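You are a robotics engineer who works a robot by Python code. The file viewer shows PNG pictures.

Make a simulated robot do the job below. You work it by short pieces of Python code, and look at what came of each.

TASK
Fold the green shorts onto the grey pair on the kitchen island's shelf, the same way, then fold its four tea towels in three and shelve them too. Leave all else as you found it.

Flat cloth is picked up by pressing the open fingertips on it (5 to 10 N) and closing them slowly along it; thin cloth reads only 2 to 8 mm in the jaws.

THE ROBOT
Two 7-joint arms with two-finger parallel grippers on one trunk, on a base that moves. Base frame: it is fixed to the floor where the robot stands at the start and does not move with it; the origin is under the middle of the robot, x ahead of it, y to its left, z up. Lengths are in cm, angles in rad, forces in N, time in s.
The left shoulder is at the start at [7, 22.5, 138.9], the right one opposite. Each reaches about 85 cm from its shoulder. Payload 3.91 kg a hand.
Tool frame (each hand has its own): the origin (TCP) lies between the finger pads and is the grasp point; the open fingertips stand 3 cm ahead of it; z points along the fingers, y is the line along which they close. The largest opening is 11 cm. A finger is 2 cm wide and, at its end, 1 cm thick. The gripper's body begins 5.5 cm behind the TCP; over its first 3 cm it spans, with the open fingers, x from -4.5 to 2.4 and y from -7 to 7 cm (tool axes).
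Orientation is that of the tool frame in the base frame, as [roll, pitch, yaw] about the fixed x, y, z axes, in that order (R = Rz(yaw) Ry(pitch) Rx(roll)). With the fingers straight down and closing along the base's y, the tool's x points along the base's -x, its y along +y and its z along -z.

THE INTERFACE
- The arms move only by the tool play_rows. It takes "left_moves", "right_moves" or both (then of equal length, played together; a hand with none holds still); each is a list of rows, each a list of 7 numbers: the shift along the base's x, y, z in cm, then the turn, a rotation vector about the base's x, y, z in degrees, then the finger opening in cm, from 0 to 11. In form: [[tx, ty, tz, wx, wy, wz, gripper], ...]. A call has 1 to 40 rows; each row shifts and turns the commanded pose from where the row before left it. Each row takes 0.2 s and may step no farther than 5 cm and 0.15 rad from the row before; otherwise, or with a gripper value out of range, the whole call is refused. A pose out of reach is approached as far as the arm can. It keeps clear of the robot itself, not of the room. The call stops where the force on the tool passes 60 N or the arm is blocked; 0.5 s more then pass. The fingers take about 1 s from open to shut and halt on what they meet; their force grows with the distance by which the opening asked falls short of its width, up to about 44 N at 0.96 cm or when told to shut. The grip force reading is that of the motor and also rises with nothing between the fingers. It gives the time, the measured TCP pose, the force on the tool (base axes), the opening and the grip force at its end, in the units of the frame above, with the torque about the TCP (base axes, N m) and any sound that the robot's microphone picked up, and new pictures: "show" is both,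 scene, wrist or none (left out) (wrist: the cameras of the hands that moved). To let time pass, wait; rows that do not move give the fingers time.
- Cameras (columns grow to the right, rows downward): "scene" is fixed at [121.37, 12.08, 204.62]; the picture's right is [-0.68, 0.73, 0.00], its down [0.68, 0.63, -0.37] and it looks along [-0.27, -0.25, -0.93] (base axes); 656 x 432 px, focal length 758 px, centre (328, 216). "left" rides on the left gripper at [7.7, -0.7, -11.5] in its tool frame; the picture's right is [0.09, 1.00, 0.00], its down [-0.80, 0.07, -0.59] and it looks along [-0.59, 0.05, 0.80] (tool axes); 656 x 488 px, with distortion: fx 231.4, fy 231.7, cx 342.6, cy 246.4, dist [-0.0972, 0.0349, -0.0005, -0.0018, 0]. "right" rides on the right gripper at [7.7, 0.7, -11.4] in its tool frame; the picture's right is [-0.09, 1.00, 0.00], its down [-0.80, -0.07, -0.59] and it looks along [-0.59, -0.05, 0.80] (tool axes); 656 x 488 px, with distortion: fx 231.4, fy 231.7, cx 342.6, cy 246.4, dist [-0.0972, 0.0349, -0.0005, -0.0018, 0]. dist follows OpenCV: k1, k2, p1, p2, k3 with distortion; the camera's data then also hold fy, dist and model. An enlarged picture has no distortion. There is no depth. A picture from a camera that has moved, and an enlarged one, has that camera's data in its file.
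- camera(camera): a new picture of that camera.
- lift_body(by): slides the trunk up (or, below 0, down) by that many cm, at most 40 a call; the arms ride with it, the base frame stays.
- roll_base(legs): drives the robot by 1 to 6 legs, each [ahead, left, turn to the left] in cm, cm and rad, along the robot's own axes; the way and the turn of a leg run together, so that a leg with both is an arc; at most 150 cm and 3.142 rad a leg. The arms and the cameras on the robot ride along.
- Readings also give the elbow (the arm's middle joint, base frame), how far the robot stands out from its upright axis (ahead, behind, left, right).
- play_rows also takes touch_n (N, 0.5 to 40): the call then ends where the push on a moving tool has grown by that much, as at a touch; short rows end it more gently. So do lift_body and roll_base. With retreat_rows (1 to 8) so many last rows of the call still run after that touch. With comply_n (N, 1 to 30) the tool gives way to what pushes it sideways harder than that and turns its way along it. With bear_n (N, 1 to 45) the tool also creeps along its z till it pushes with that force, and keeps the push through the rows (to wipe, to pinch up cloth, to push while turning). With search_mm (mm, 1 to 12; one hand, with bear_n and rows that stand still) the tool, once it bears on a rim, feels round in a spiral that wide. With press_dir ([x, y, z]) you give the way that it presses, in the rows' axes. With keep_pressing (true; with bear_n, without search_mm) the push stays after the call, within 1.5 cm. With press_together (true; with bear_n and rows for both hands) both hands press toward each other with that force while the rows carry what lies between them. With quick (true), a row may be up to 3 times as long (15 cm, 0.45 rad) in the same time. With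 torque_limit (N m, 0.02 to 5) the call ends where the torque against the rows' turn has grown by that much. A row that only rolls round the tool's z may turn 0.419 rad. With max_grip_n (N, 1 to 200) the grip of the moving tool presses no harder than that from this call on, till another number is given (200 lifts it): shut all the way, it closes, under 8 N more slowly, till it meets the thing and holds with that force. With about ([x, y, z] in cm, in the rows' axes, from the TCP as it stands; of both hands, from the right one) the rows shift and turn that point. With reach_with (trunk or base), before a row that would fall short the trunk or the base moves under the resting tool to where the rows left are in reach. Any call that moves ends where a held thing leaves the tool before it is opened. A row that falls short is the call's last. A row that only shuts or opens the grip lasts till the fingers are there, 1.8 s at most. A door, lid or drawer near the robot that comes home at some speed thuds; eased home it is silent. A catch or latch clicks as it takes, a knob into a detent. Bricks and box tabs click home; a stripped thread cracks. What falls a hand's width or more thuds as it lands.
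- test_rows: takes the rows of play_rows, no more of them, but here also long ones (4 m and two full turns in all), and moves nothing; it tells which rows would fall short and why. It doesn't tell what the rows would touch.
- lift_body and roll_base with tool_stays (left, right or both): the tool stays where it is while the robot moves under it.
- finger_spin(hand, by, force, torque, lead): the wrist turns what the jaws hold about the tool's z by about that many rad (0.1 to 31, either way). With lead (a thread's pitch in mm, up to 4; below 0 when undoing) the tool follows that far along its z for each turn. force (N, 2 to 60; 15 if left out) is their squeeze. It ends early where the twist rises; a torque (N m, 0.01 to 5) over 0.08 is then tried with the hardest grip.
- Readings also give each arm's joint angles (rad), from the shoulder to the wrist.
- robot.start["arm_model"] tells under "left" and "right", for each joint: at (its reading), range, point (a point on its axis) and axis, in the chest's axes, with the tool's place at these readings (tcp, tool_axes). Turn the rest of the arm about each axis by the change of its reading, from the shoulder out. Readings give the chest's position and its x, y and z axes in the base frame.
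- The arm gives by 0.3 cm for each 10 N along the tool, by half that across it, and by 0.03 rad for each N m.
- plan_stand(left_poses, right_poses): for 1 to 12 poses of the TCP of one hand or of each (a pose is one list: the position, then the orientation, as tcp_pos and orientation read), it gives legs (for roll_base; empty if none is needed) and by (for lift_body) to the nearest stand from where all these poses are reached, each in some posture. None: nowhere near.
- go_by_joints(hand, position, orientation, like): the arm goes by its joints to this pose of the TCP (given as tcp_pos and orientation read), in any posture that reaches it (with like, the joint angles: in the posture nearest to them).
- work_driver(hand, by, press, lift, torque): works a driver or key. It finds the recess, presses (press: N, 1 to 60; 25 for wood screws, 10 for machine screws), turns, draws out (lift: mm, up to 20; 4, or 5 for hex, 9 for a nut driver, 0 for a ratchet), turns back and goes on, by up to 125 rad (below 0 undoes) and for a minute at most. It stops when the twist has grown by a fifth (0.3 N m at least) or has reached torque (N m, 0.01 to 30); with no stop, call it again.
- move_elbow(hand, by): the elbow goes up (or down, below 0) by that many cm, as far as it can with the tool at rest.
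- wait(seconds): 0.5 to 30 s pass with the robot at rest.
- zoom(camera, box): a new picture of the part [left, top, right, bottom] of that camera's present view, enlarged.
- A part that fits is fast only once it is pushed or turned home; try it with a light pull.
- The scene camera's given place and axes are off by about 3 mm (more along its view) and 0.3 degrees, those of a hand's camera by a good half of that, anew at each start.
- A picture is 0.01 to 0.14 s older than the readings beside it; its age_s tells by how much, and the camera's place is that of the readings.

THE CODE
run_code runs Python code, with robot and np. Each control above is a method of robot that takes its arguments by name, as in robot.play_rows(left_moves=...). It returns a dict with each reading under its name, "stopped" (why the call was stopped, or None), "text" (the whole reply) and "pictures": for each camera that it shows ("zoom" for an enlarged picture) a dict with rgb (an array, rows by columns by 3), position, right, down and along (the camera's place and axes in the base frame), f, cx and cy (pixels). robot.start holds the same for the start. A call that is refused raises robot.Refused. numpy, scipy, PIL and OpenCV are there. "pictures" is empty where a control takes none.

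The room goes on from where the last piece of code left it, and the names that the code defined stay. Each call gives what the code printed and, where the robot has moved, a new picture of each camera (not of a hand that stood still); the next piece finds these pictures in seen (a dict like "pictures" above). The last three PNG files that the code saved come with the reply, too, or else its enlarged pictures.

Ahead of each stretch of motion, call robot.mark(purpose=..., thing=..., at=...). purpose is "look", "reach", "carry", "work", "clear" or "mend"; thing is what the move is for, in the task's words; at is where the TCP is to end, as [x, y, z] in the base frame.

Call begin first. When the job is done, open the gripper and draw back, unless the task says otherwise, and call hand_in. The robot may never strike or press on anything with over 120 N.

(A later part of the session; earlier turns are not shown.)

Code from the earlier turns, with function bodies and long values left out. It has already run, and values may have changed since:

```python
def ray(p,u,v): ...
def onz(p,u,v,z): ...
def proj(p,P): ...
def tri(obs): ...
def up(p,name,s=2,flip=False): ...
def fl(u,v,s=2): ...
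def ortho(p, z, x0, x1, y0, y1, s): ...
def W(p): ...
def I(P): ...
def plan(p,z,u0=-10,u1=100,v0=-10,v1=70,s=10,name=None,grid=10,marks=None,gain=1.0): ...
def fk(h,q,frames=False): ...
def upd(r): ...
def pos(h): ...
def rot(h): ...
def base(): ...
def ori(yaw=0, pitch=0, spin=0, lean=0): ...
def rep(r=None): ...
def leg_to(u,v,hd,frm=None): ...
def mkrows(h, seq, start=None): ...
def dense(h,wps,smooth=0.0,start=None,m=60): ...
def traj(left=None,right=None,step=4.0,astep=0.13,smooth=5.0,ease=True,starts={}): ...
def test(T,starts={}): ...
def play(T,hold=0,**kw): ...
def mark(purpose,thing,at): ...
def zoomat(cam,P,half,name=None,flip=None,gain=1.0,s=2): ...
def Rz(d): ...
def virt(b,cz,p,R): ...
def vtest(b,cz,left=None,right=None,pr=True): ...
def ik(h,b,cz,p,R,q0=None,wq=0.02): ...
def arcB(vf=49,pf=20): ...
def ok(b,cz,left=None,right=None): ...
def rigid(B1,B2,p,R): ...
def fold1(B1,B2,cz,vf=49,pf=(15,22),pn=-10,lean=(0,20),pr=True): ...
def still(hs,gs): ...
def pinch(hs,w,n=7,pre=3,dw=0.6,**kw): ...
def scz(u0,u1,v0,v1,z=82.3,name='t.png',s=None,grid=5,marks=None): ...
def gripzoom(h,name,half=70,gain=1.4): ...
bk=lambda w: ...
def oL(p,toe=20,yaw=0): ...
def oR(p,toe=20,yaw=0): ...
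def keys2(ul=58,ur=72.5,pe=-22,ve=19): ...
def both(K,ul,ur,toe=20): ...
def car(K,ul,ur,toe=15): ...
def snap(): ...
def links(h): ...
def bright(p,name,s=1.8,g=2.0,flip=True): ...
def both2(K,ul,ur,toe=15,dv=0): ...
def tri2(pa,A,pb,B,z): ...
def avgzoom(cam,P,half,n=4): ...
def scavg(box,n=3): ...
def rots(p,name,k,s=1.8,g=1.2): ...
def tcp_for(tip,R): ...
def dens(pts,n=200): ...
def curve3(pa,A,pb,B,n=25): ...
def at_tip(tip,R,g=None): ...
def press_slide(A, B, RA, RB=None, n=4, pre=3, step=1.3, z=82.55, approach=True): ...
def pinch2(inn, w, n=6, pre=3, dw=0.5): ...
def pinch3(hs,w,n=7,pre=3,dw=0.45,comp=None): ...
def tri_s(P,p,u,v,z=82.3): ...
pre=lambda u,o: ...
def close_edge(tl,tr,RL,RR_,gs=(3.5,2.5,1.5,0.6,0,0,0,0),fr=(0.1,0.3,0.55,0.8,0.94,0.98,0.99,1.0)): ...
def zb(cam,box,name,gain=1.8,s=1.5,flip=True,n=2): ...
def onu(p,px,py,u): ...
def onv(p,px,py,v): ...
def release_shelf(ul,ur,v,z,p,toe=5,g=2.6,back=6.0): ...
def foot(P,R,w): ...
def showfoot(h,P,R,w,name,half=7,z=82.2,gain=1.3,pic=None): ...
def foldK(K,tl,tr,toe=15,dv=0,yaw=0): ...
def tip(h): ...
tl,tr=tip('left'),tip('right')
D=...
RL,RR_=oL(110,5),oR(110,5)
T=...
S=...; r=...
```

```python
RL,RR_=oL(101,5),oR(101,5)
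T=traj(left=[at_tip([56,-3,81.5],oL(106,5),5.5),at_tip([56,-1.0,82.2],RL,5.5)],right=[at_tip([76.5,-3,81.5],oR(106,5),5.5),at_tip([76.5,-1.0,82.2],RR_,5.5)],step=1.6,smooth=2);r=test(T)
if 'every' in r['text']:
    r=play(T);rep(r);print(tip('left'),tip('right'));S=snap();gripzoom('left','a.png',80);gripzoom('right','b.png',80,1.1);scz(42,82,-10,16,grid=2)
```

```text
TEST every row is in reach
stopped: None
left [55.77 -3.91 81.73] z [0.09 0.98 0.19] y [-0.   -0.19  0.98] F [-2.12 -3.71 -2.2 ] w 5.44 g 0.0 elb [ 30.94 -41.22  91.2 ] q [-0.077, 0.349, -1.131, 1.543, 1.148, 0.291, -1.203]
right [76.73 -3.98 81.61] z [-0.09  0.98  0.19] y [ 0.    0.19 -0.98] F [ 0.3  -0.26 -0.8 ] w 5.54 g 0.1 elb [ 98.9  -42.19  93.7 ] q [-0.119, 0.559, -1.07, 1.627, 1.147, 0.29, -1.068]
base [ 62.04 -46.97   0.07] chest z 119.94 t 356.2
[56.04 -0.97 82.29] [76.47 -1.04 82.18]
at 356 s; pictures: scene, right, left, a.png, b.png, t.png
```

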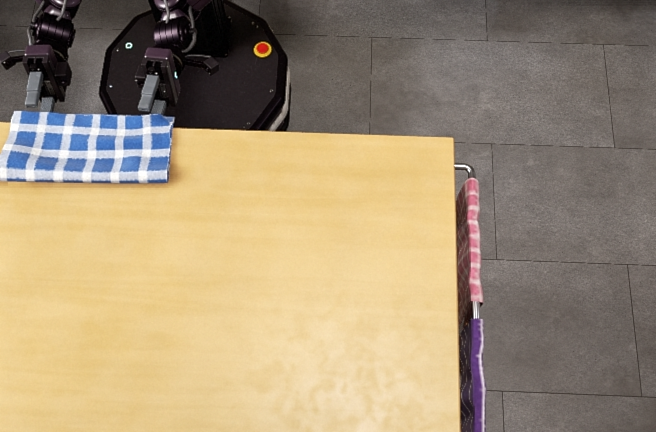

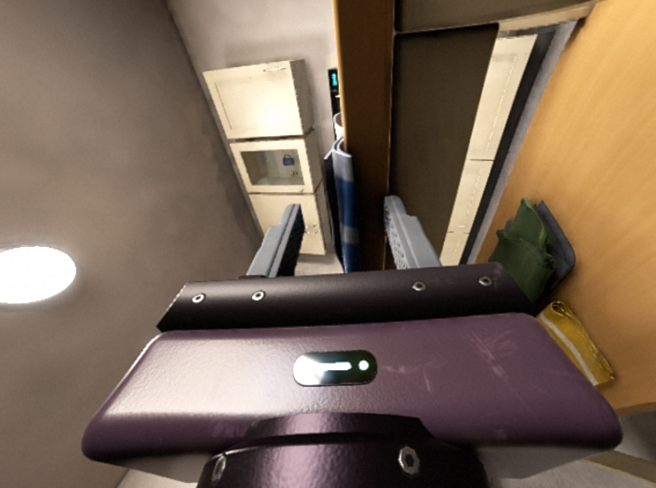

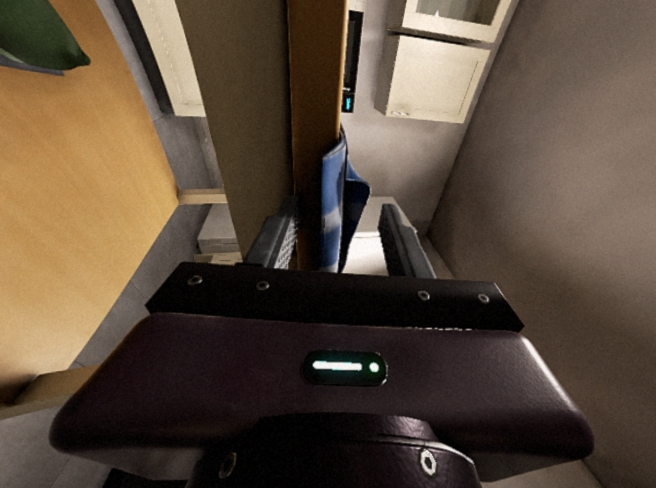

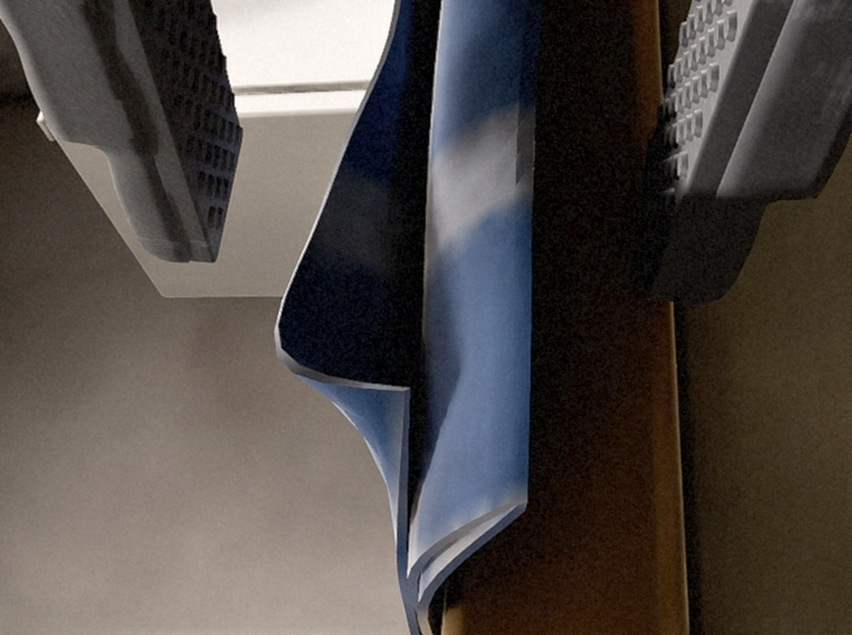

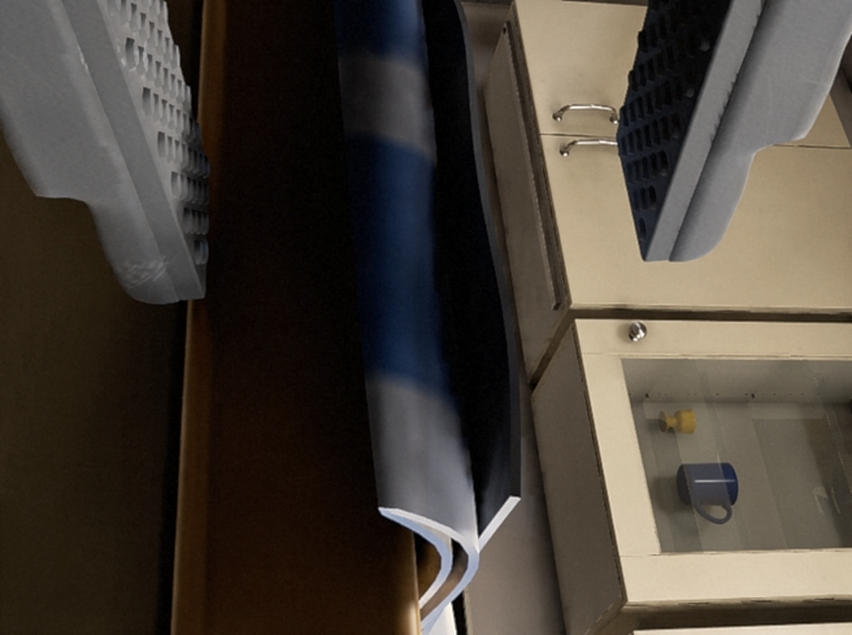

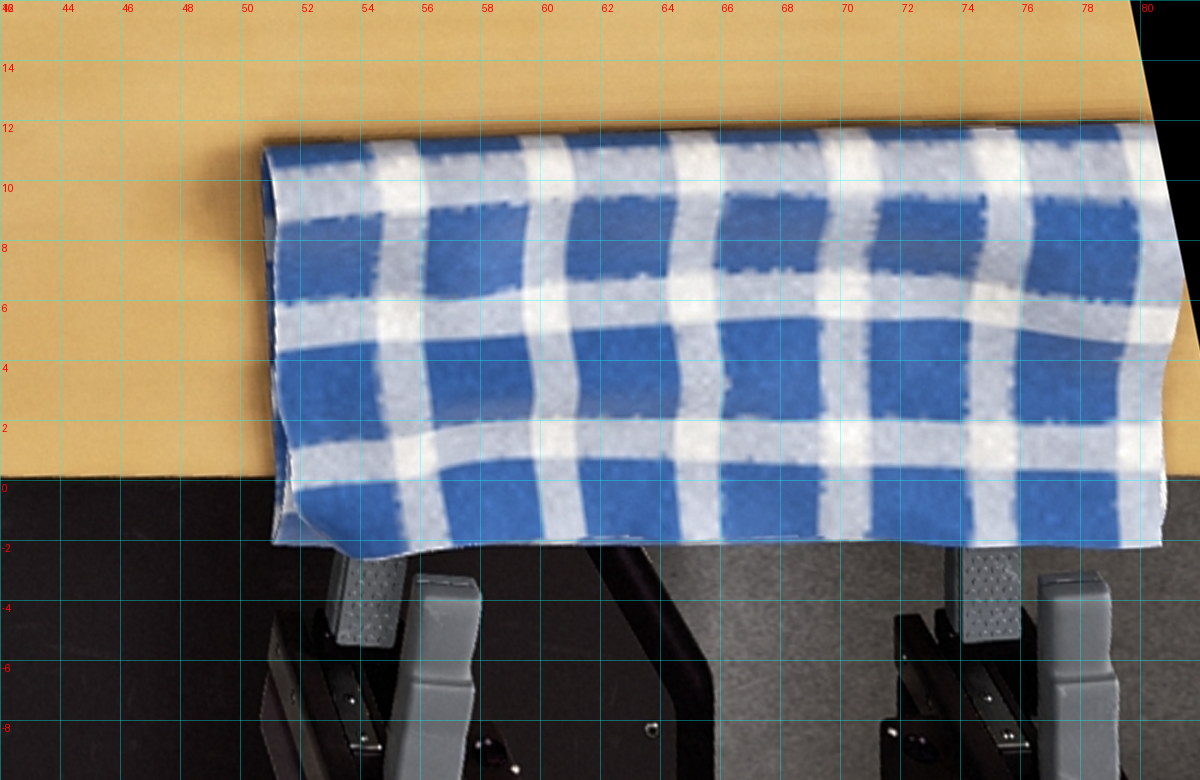

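```python
r=close_edge([56,-0.5,82.45],[76.5,-0.5,82.45],RL,RR_,gs=(4.4,3.3,2.2,1.1,0,0,0,0),fr=(0.25,0.5,0.7,0.85,0.95,0.98,0.99,1.0));rep(r);print(tip('left'),tip('right'))
gripzoom('left','a.png');gripzoom('right','b.png',70,1.1);scz(42,82,-10,16,grid=2)
```

```text
stopped: None
left [55.72 -3.45 81.83] z [0.09 0.98 0.19] y [-0.   -0.2   0.98] F [-3.32 -5.58 -1.7 ] w 0.34 g 13.5 elb [ 31.  -41.   91.1] q [-0.066, 0.346, -1.126, 1.532, 1.143, 0.295, -1.201]
right [76.82 -3.41 81.85] z [-0.09  0.98  0.19] y [-0.01  0.19 -0.98] F [ 0.13 -0.77 -1.1 ] w 0.34 g 8.4 elb [ 99.09 -41.96  93.7 ] q [-0.108, 0.562, -1.063, 1.628, 1.133, 0.284, -1.058]
base [ 62.04 -46.97   0.07] chest z 119.94 t 363.1
[55.99 -0.51 82.41] [76.55 -0.48 82.43]
at 363 s; pictures: scene, right, left, a.png, b.png, t.png
```

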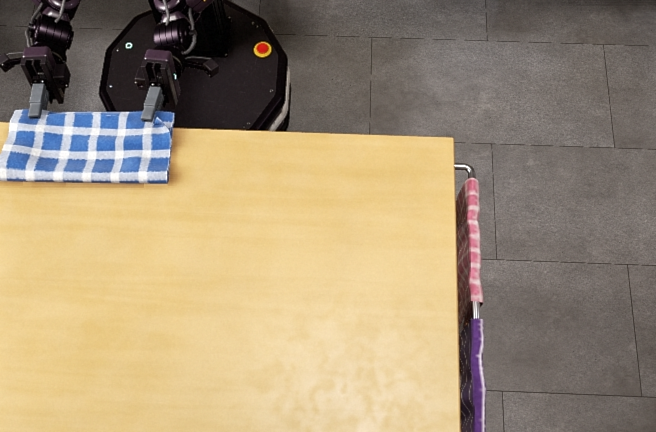

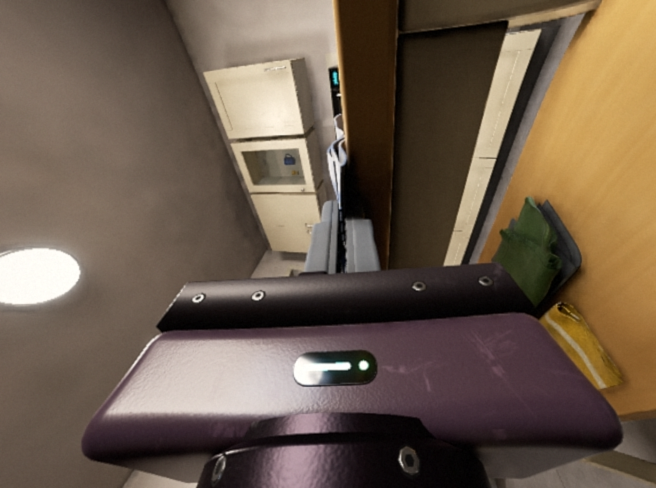

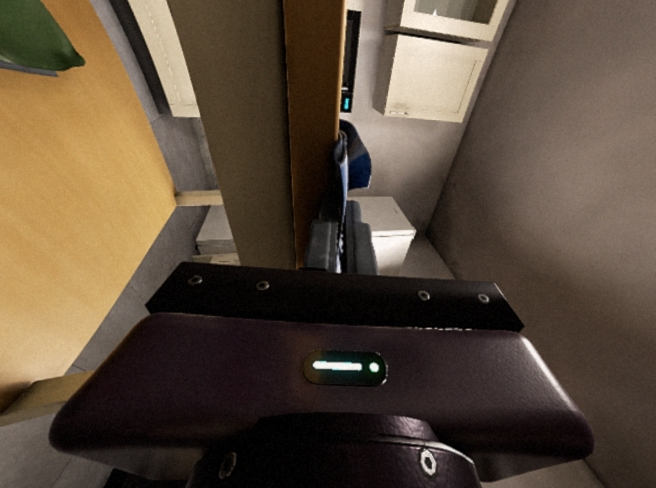

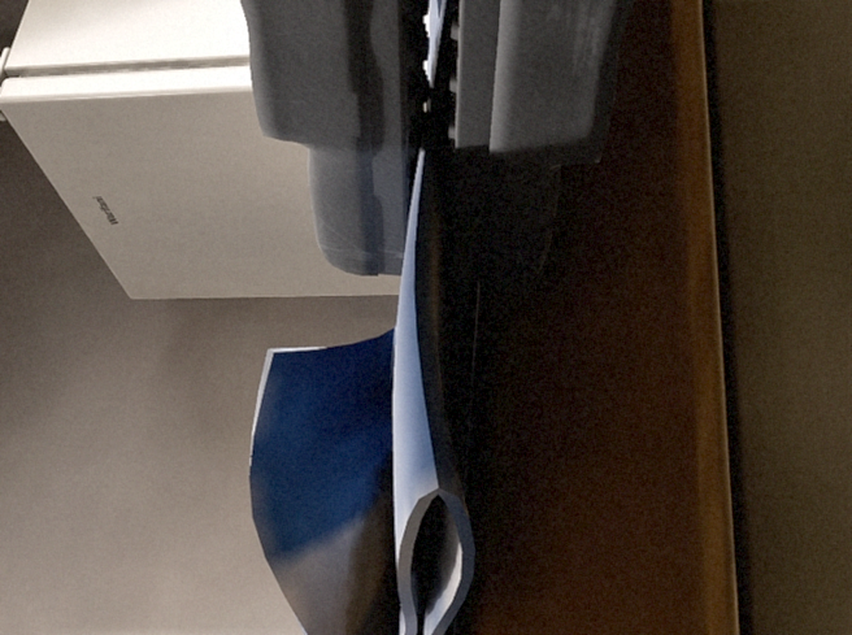

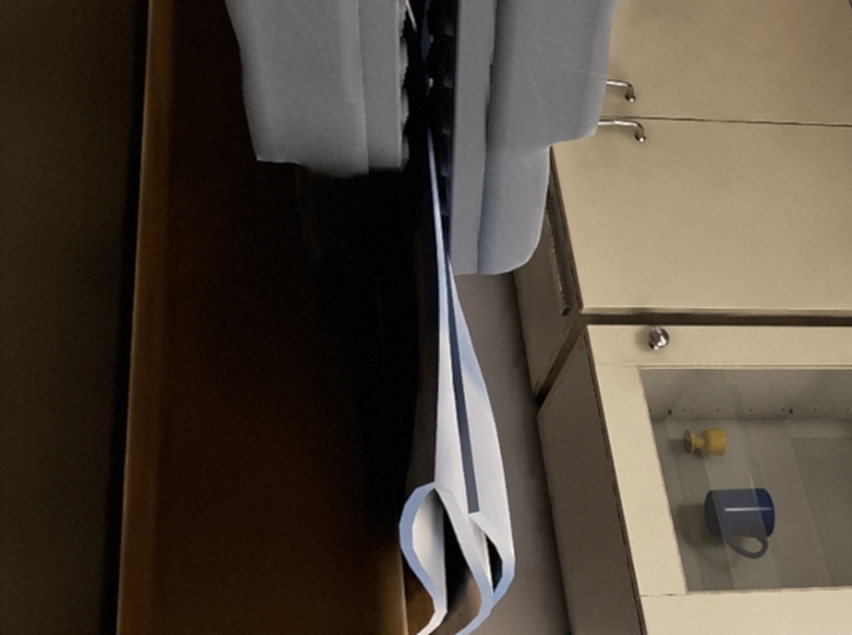

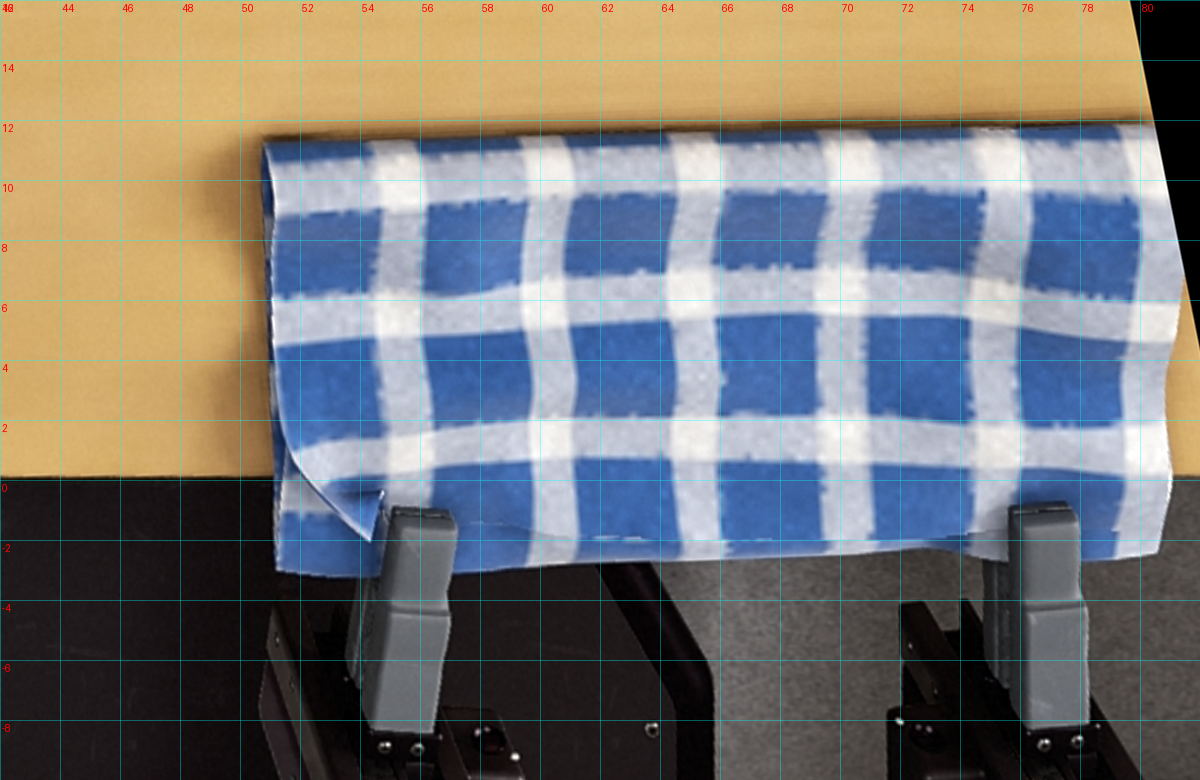

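```python
mark('carry','blue tea towel',[52,4.2,44.5])
T=traj(left=[([55.7,-3.7,82.3],oL(100,5),0),([55.6,-5.2,85.5],oL(95,5),0)],right=[([76.8,-3.7,82.3],oR(100,5),0),([76.7,-5.2,85.5],oR(95,5),0)],step=1.3,smooth=1)
r=play(T);rep(r)
gripzoom('left','a.png');scz(46,66,-8,8,z=85,grid=2)
```

```text
stopped: None
left [55.6  -5.18 85.4 ] z [0.09 0.99 0.09] y [ 0.   -0.09  1.  ] F [-3.94 -4.   -1.6 ] w 0.34 g 13.6 elb [ 28.25 -42.21  92.2 ] q [-0.112, 0.445, -1.152, 1.803, 1.126, 0.122, -1.349]
right [76.66 -5.22 85.51] z [-0.09  0.99  0.08] y [ 0.    0.08 -1.  ] F [ 0.21  0.09 -2.3 ] w 0.34 g 9.1 elb [102.23 -43.06  95.8 ] q [-0.162, 0.689, -1.079, 1.904, 1.108, 0.105, -1.196]
base [ 62.04 -46.97   0.07] chest z 119.94 t 364.6
at 365 s; pictures: scene, right, left, a.png, t.png
```

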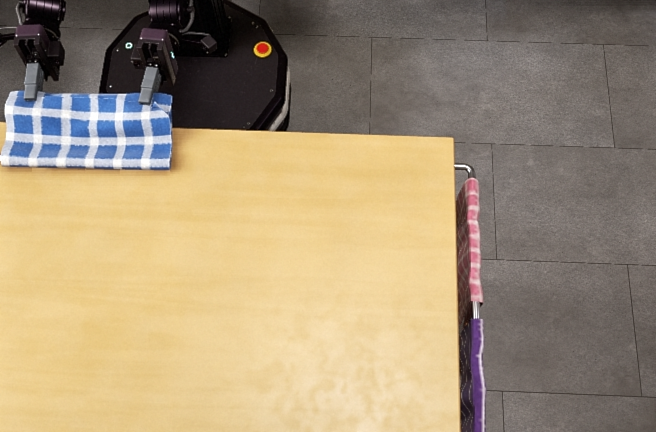

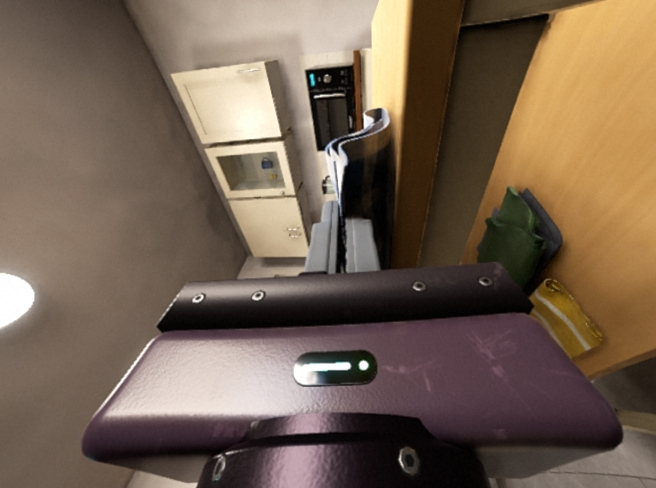

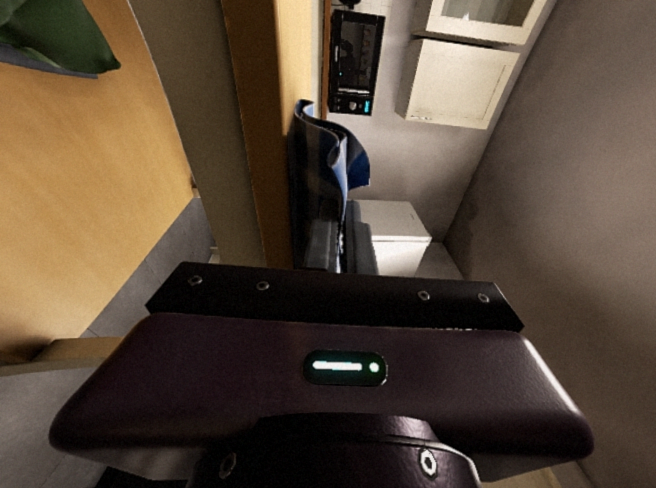

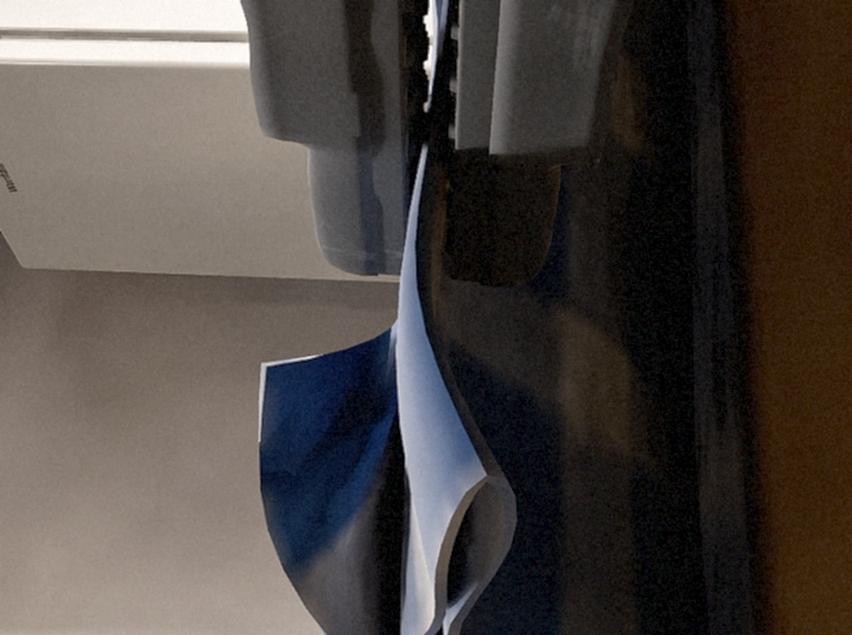

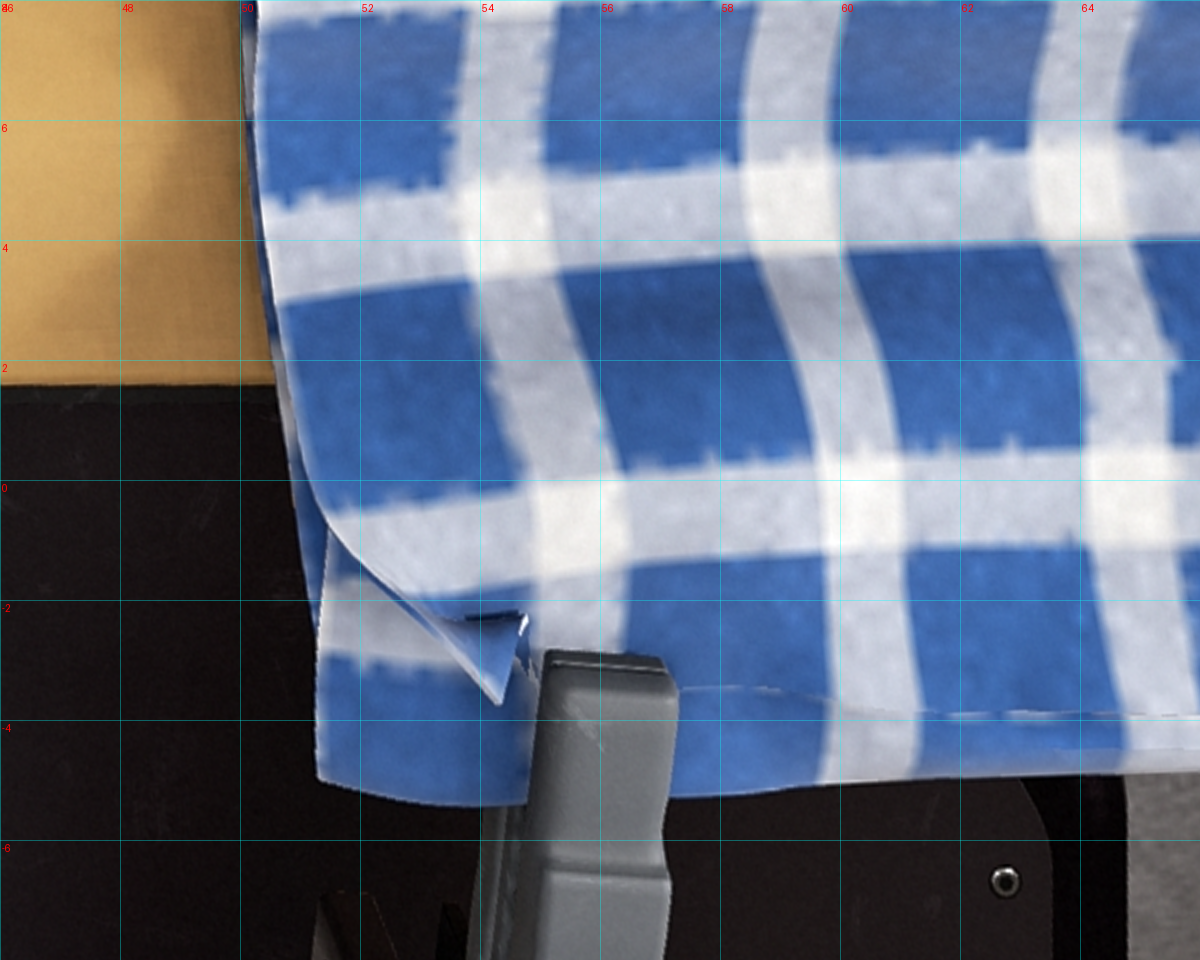

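```python
T=traj(left=[([54.2,-8,89],oL(90,5),0),([51.7,-11.7,90],oL(82,5),0)],right=[([75.25,-8,89],oR(90,5),0),([72.75,-11.7,90],oR(82,5),0)],step=2.6)
r=test(T)
if 'every' in r['text']:
    r=play(T);rep(r);S=snap()
    zb('left',[185,85,405,255],'a.png',2.0);zb('right',[290,85,510,255],'b.png',1.6)
    print(links('left').round(1),links('right').round(1))
```

```text
TEST every row is in reach
stopped: None
left [ 51.67 -11.74  90.05] z [ 0.08  0.99 -0.15] y [-0.    0.15  0.99] F [-3.8  -3.07 -1.4 ] w 0.34 g 13.7 elb [ 22.19 -46.24  96.2 ] q [-0.291, 0.675, -1.185, 2.262, 1.187, -0.098, -1.541]
right [ 72.81 -11.65  90.01] z [-0.08  0.99 -0.14] y [ 0.   -0.14 -0.99] F [-1.31  0.46 -1.4 ] w 0.34 g 8.3 elb [102.07 -46.48  96.4 ] q [-0.297, 0.688, -1.171, 2.258, 1.176, -0.084, -1.527]
base [ 62.04 -46.97   0.07] chest z 119.94 t 366.1
[[ 39.4 -40.2 120. ]
 [ 22.1 -46.5  96.2]
 [ 49.3 -38.3  93.2]
 [ 50.  -30.8  92.9]
 [ 51.6 -12.1  90.1]] [[ 84.4 -40.3 120. ]
 [102.  -46.7  96.5]
 [ 75.  -38.2  93. ]
 [ 74.3 -30.8  92.6]
 [ 72.8 -12.   90.2]]
at 368 s; pictures: scene, right, left, a.png, b.png
```

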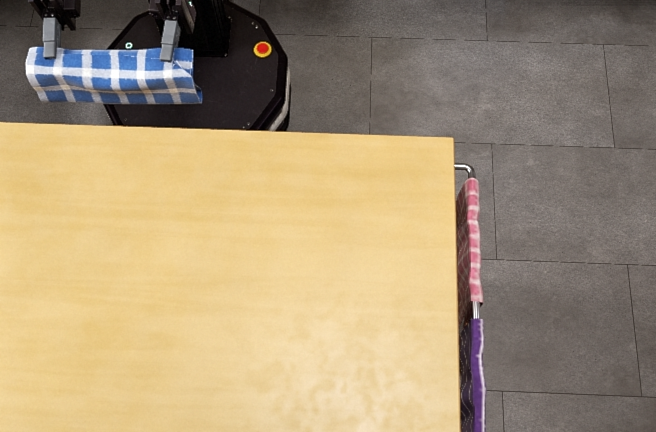

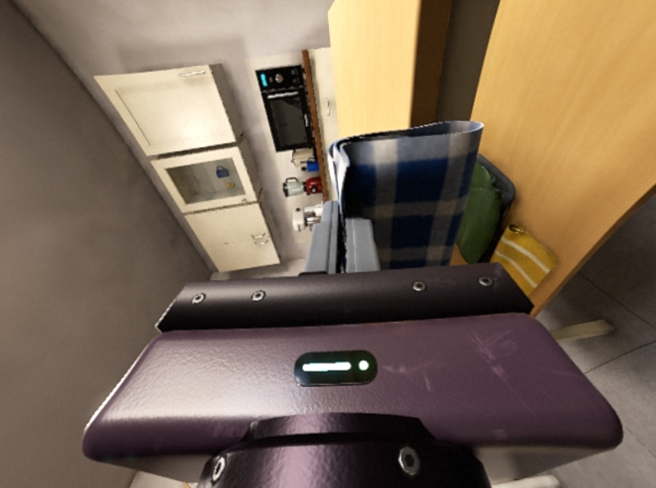

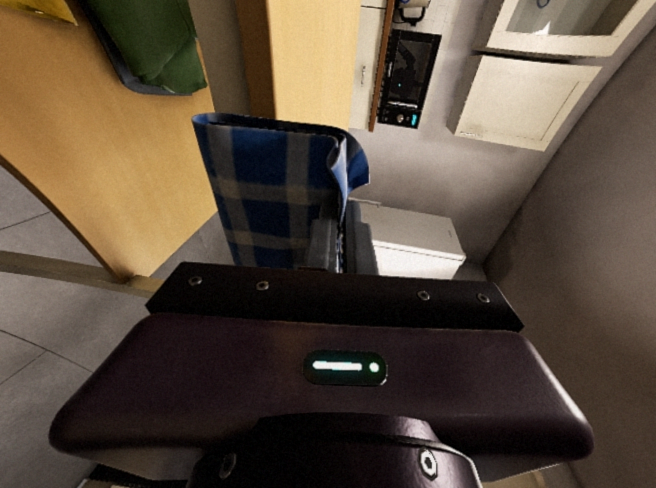

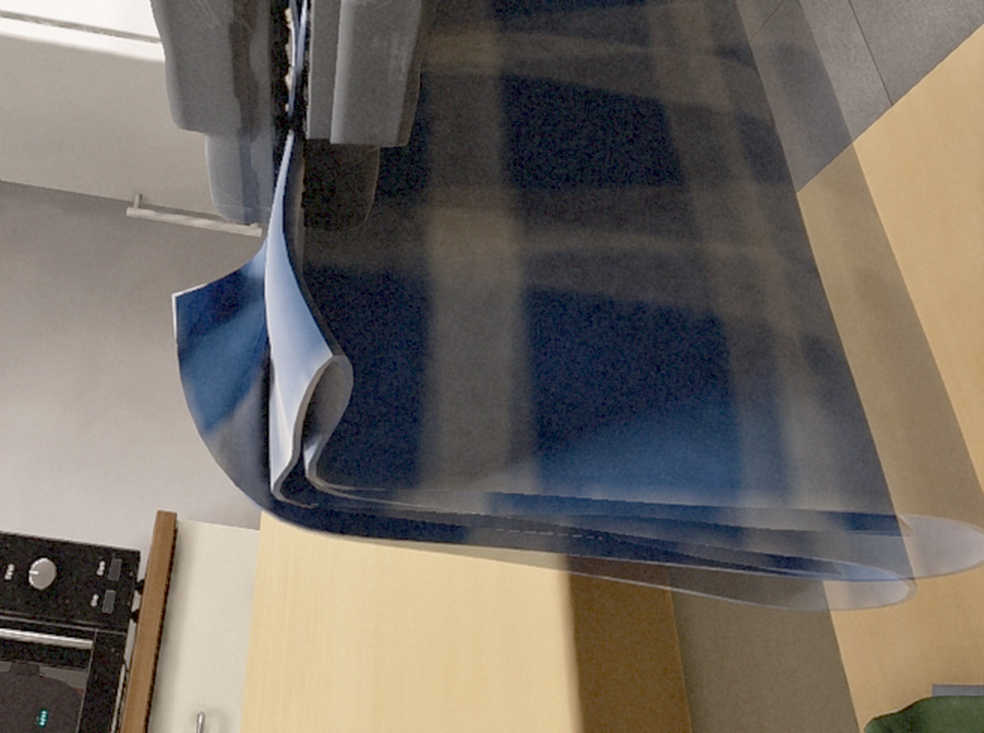

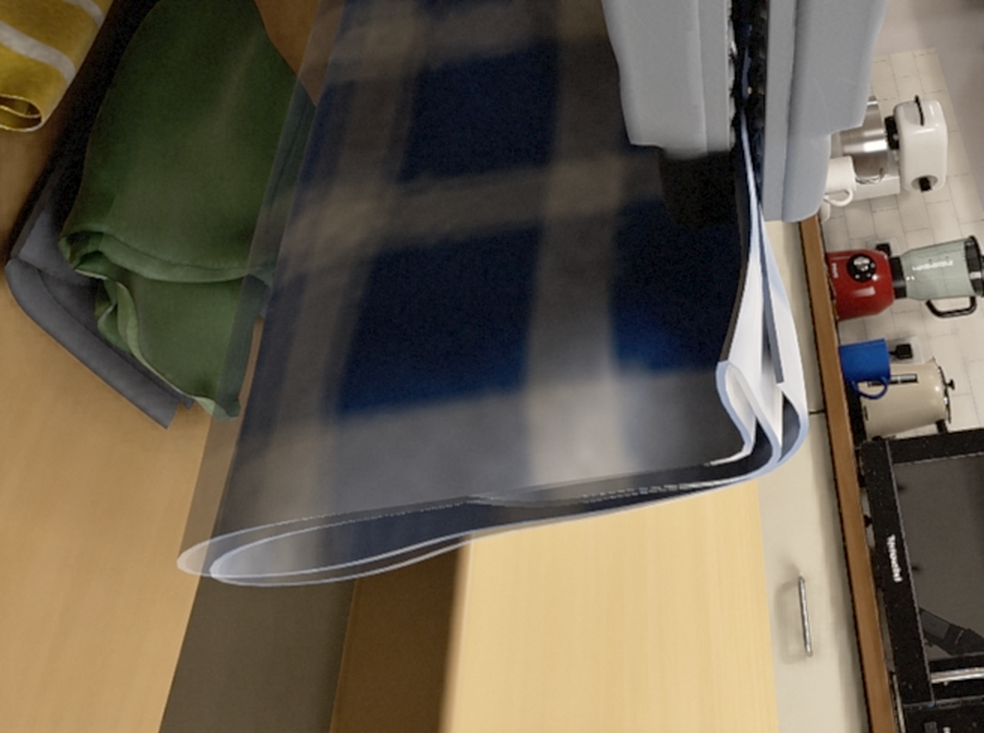

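```python
r=upd(robot.lift_body(by=-31));print(r['stopped'],pos('left'),pos('right'))
K=[(4,58,76,0),(15,55.6,68,0),(12.8,52,68,0),(8,47.9,70,0),(3.7,44.5,74,0)]
T=traj(**both(K,51.7,72.75,5),step=3.2,smooth=3);r=test(T)
if 'every' in r['text']:
    r=play(T);rep(r)
    S=snap();zb('left',[260,90,460,240],'a.png',2.0);zb('right',[230,90,430,240],'b.png',1.5)
```

```text
None [ 51.7  -11.77  59.19] [ 72.79 -11.68  59.1 ]
TEST every row is in reach
stopped: None
left [51.65  3.68 44.41] z [ 0.09  0.96 -0.27] y [0.   0.27 0.96] F [-2.3  -3.16 -1.3 ] w 0.34 g 13.0 elb [ 27.63 -37.87  61.4 ] q [0.033, 0.463, -0.993, 1.593, 0.777, -0.251, -1.084]
right [72.66  3.71 44.42] z [-0.09  0.96 -0.28] y [ 0.   -0.28 -0.96] F [-0.42 -0.03 -1.1 ] w 0.34 g 8.5 elb [ 96.51 -38.05  61.5 ] q [0.031, 0.466, -0.988, 1.595, 0.768, -0.251, -1.086]
base [ 62.04 -46.97   0.07] chest z 88.94 t 377.1
at 377 s; pictures: scene, right, left, a.png, b.png
```

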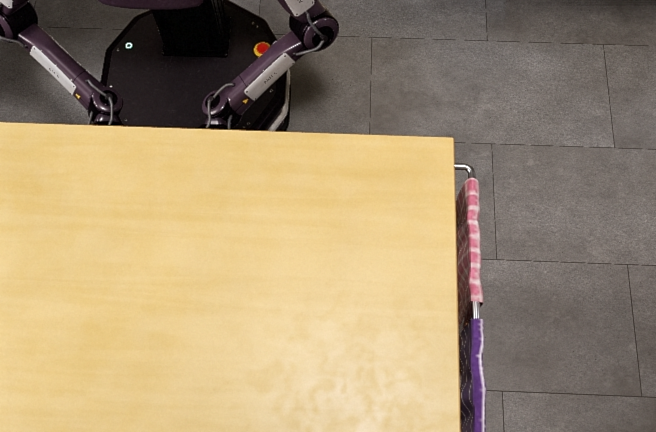

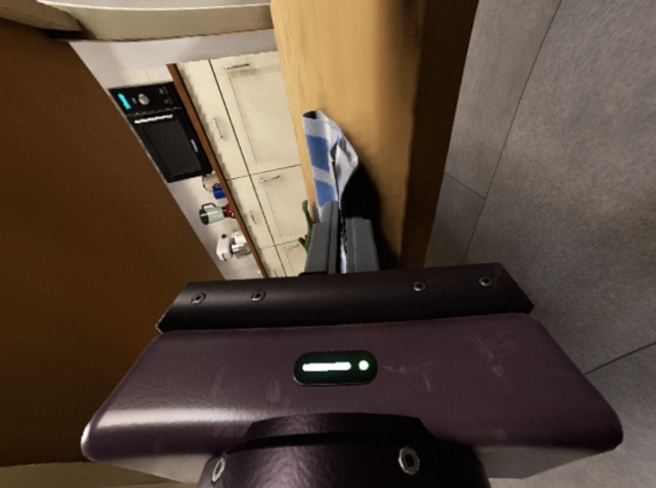

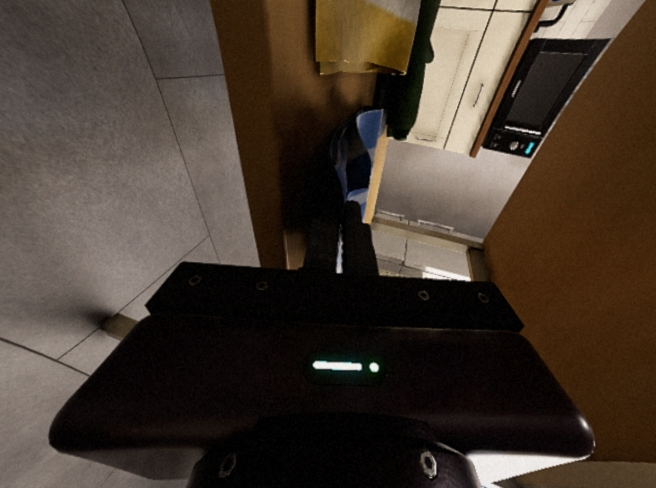

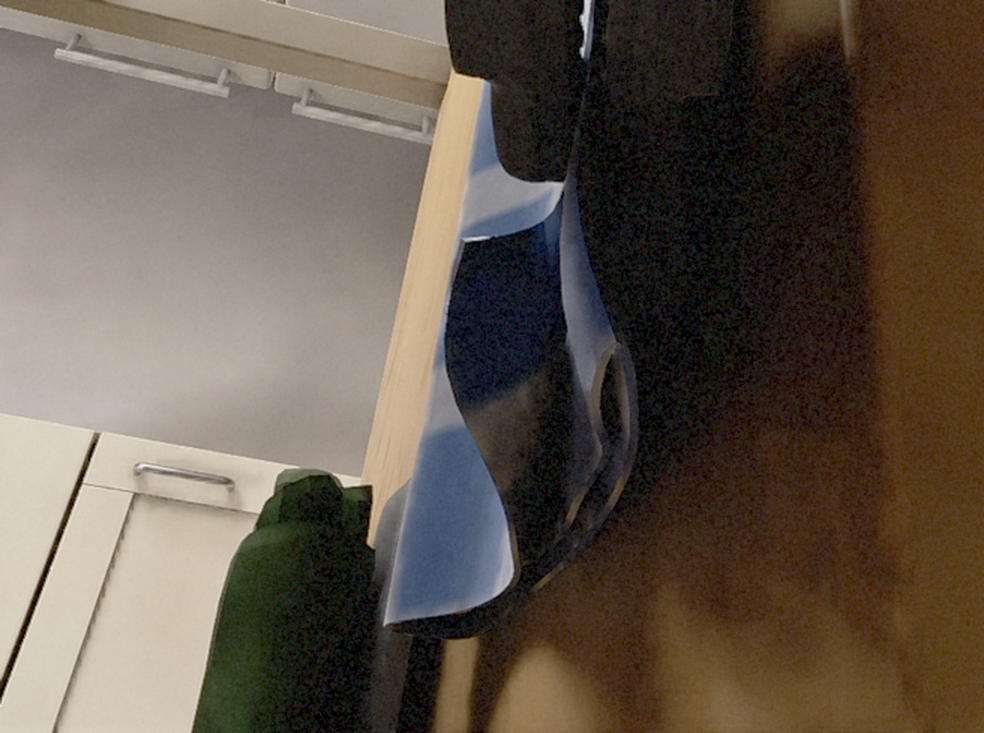

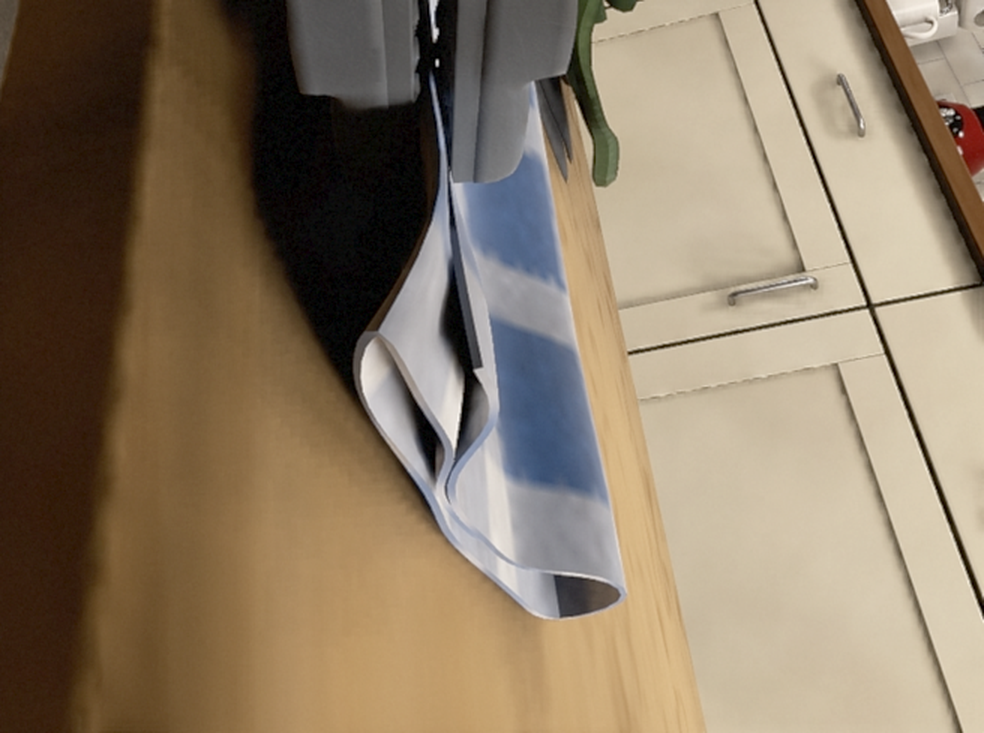

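```python
mark('clear','blue tea towel',[51.7,-8,58])
T=release_shelf(51.7,72.7,3.7,44.45,74)
st={h:T[h][-1] for h in T}
T2=traj(**both([(-6.3,49,70,2.6),(-8.5,58,62,3.0)],51.7,72.7,5),starts=st,ease=False,step=3.5)
T={h:T[h]+T2[h] for h in T}
r=test(T)
if 'every' in r['text']:
    r=play(T);rep(r);print(r['text'][-900:])
    S=snap();zb('left',[250,50,420,270],'a.png',2.0,n=3);zb('right',[280,60,450,270],'b.png',1.4)
```

```text
TEST every row is in reach
stopped: None
left [51.73 -8.48 57.97] z [ 0.09  0.88 -0.46] y [0.   0.47 0.88] F [-1.59 -3.25 -0.5 ] w 3.04 g 0.0 elb [ 23.58 -44.14  63.8 ] q [-0.208, 0.618, -1.049, 2.347, 1.103, -0.639, -1.609]
right [72.79 -8.44 57.99] z [-0.08  0.88 -0.47] y [-0.   -0.47 -0.88] F [-0.27 -1.09 -2.8 ] w 2.94 g 0.1 elb [100.84 -44.37  64.1 ] q [-0.211, 0.632, -1.035, 2.353, 1.089, -0.646, -1.593]
base [ 62.04 -46.97   0.07] chest z 88.92 t 379.9
_force: [-3.5, -0.9, -0.5]
left_moment: [0.13, -0.06, -0.21]
left_grip_width: 3.04
left_grip_force: 0.0
left_joint angles: [-0.208, 0.618, -1.049, 2.347, 1.103, -0.639, -1.609]
left_elbow: [40.4, -61.4, 63.8]
right_tcp_pos: [99.5, -75.63, 57.99]
right_orientation: [-2.056, 0.04, -0.789]
right_ft_force: [-1.0, -0.5, -2.8]
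right_moment: [0.3, 0.06, 0.04]
right_grip_width: 2.94
right_grip_force: 0.1
right_joint angles: [-0.211, 0.632, -1.035, 2.353, 1.089, -0.646, -1.593]
right_elbow: [90.4, -120.3, 64.1]
left joints allow a turn about the tool's z of: [1.396, -1.396]
right joints allow a turn about the tool's z of: [1.396, -1.396]
trunk travel left (down, up): [-38.4, 55.6]
robot x, y, heading: [63.22, -92.48, 0.708]
stands out: [42.0, 26.0, 46.0, 46.0]
chest position: [63.29, -92.36, 88.92]
chest axes: [[0.762, 0.6476, -0.0015], [-0.6476, 0.762, 0.0], [0.0012, 0.001, 1.0]]
stops so far: 1
at 380 s; pictures: scene, right, left, a.png, b.png
```

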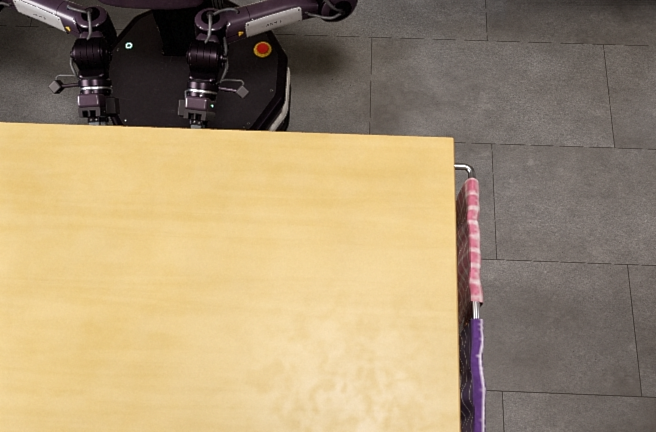

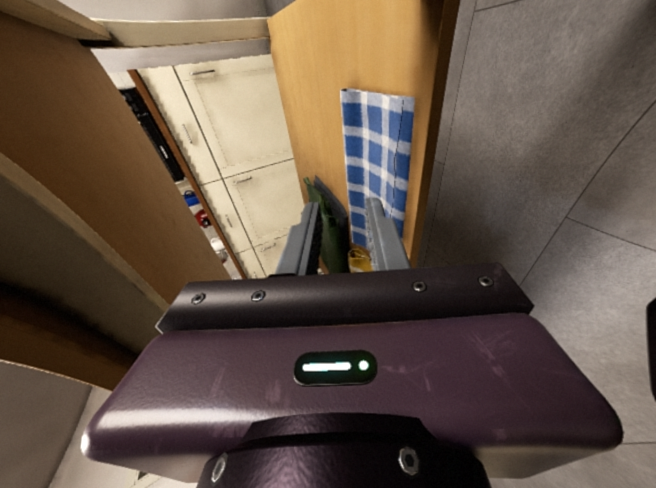

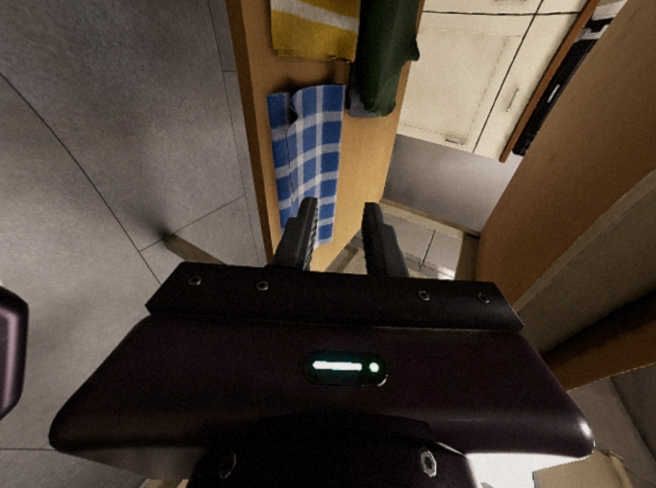

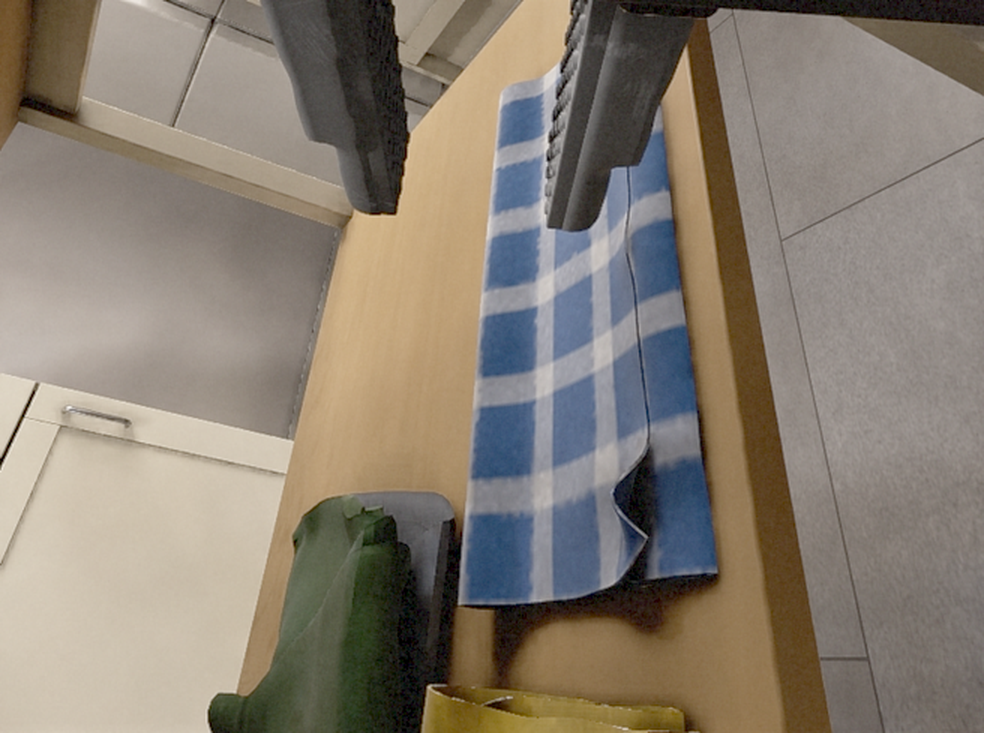

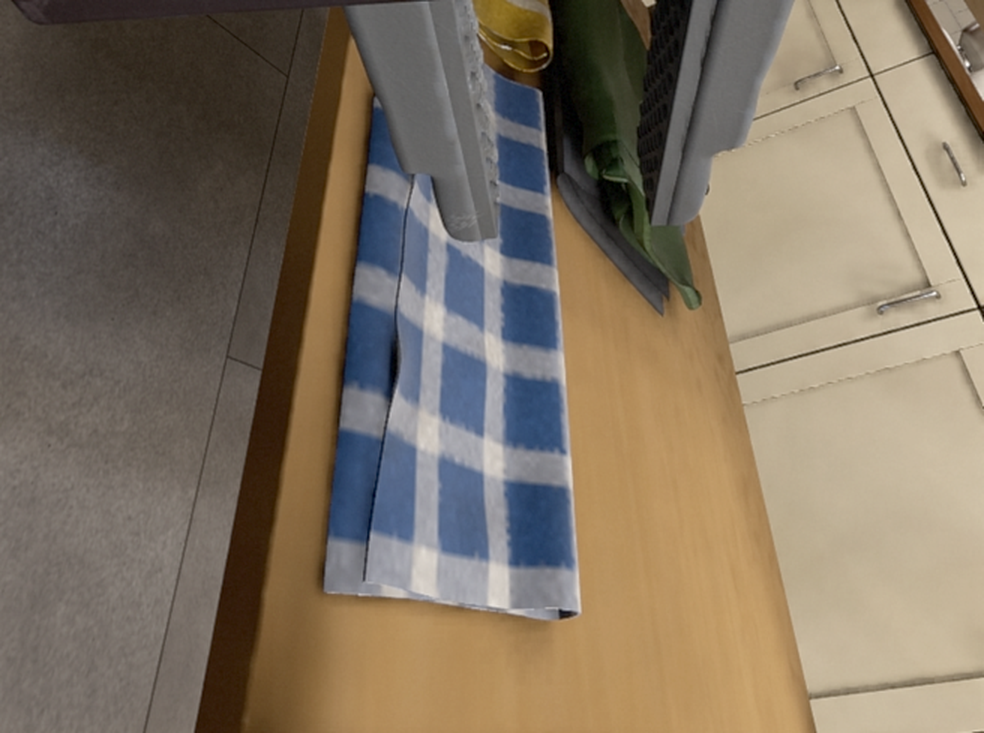

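```python
for nm,px in dict(nearfold=(414,97),tophem=(403,101),far=(341,90)).items(): print('R',nm,onu(S['right'],*px,76.9))
for nm,px in dict(nearfold=(267,96),tophem=(292,98),far=(344,86)).items(): print('L',nm,onu(S['left'],*px,47.0))
a=plan(zoomat('right',[68,12,43],150),43,44,84,-2,26,28,name='a.png',grid=2,gain=1.3)
a=plan(zoomat('left',[55,12,43],150),43,40,80,-2,26,28,name='b.png',grid=2,gain=1.8)
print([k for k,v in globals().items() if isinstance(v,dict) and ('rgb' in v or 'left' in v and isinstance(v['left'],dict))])
```

```text
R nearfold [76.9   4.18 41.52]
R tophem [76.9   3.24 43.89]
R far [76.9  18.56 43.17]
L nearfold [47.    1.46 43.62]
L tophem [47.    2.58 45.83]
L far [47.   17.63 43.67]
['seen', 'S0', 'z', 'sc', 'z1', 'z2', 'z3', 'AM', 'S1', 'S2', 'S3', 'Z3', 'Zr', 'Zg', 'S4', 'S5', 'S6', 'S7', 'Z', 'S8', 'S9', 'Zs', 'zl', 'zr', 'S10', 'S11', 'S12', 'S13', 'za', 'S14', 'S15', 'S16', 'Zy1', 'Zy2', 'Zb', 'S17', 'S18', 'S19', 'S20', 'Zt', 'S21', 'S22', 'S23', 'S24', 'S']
at 380 s; pictures: a.png, b.png
```

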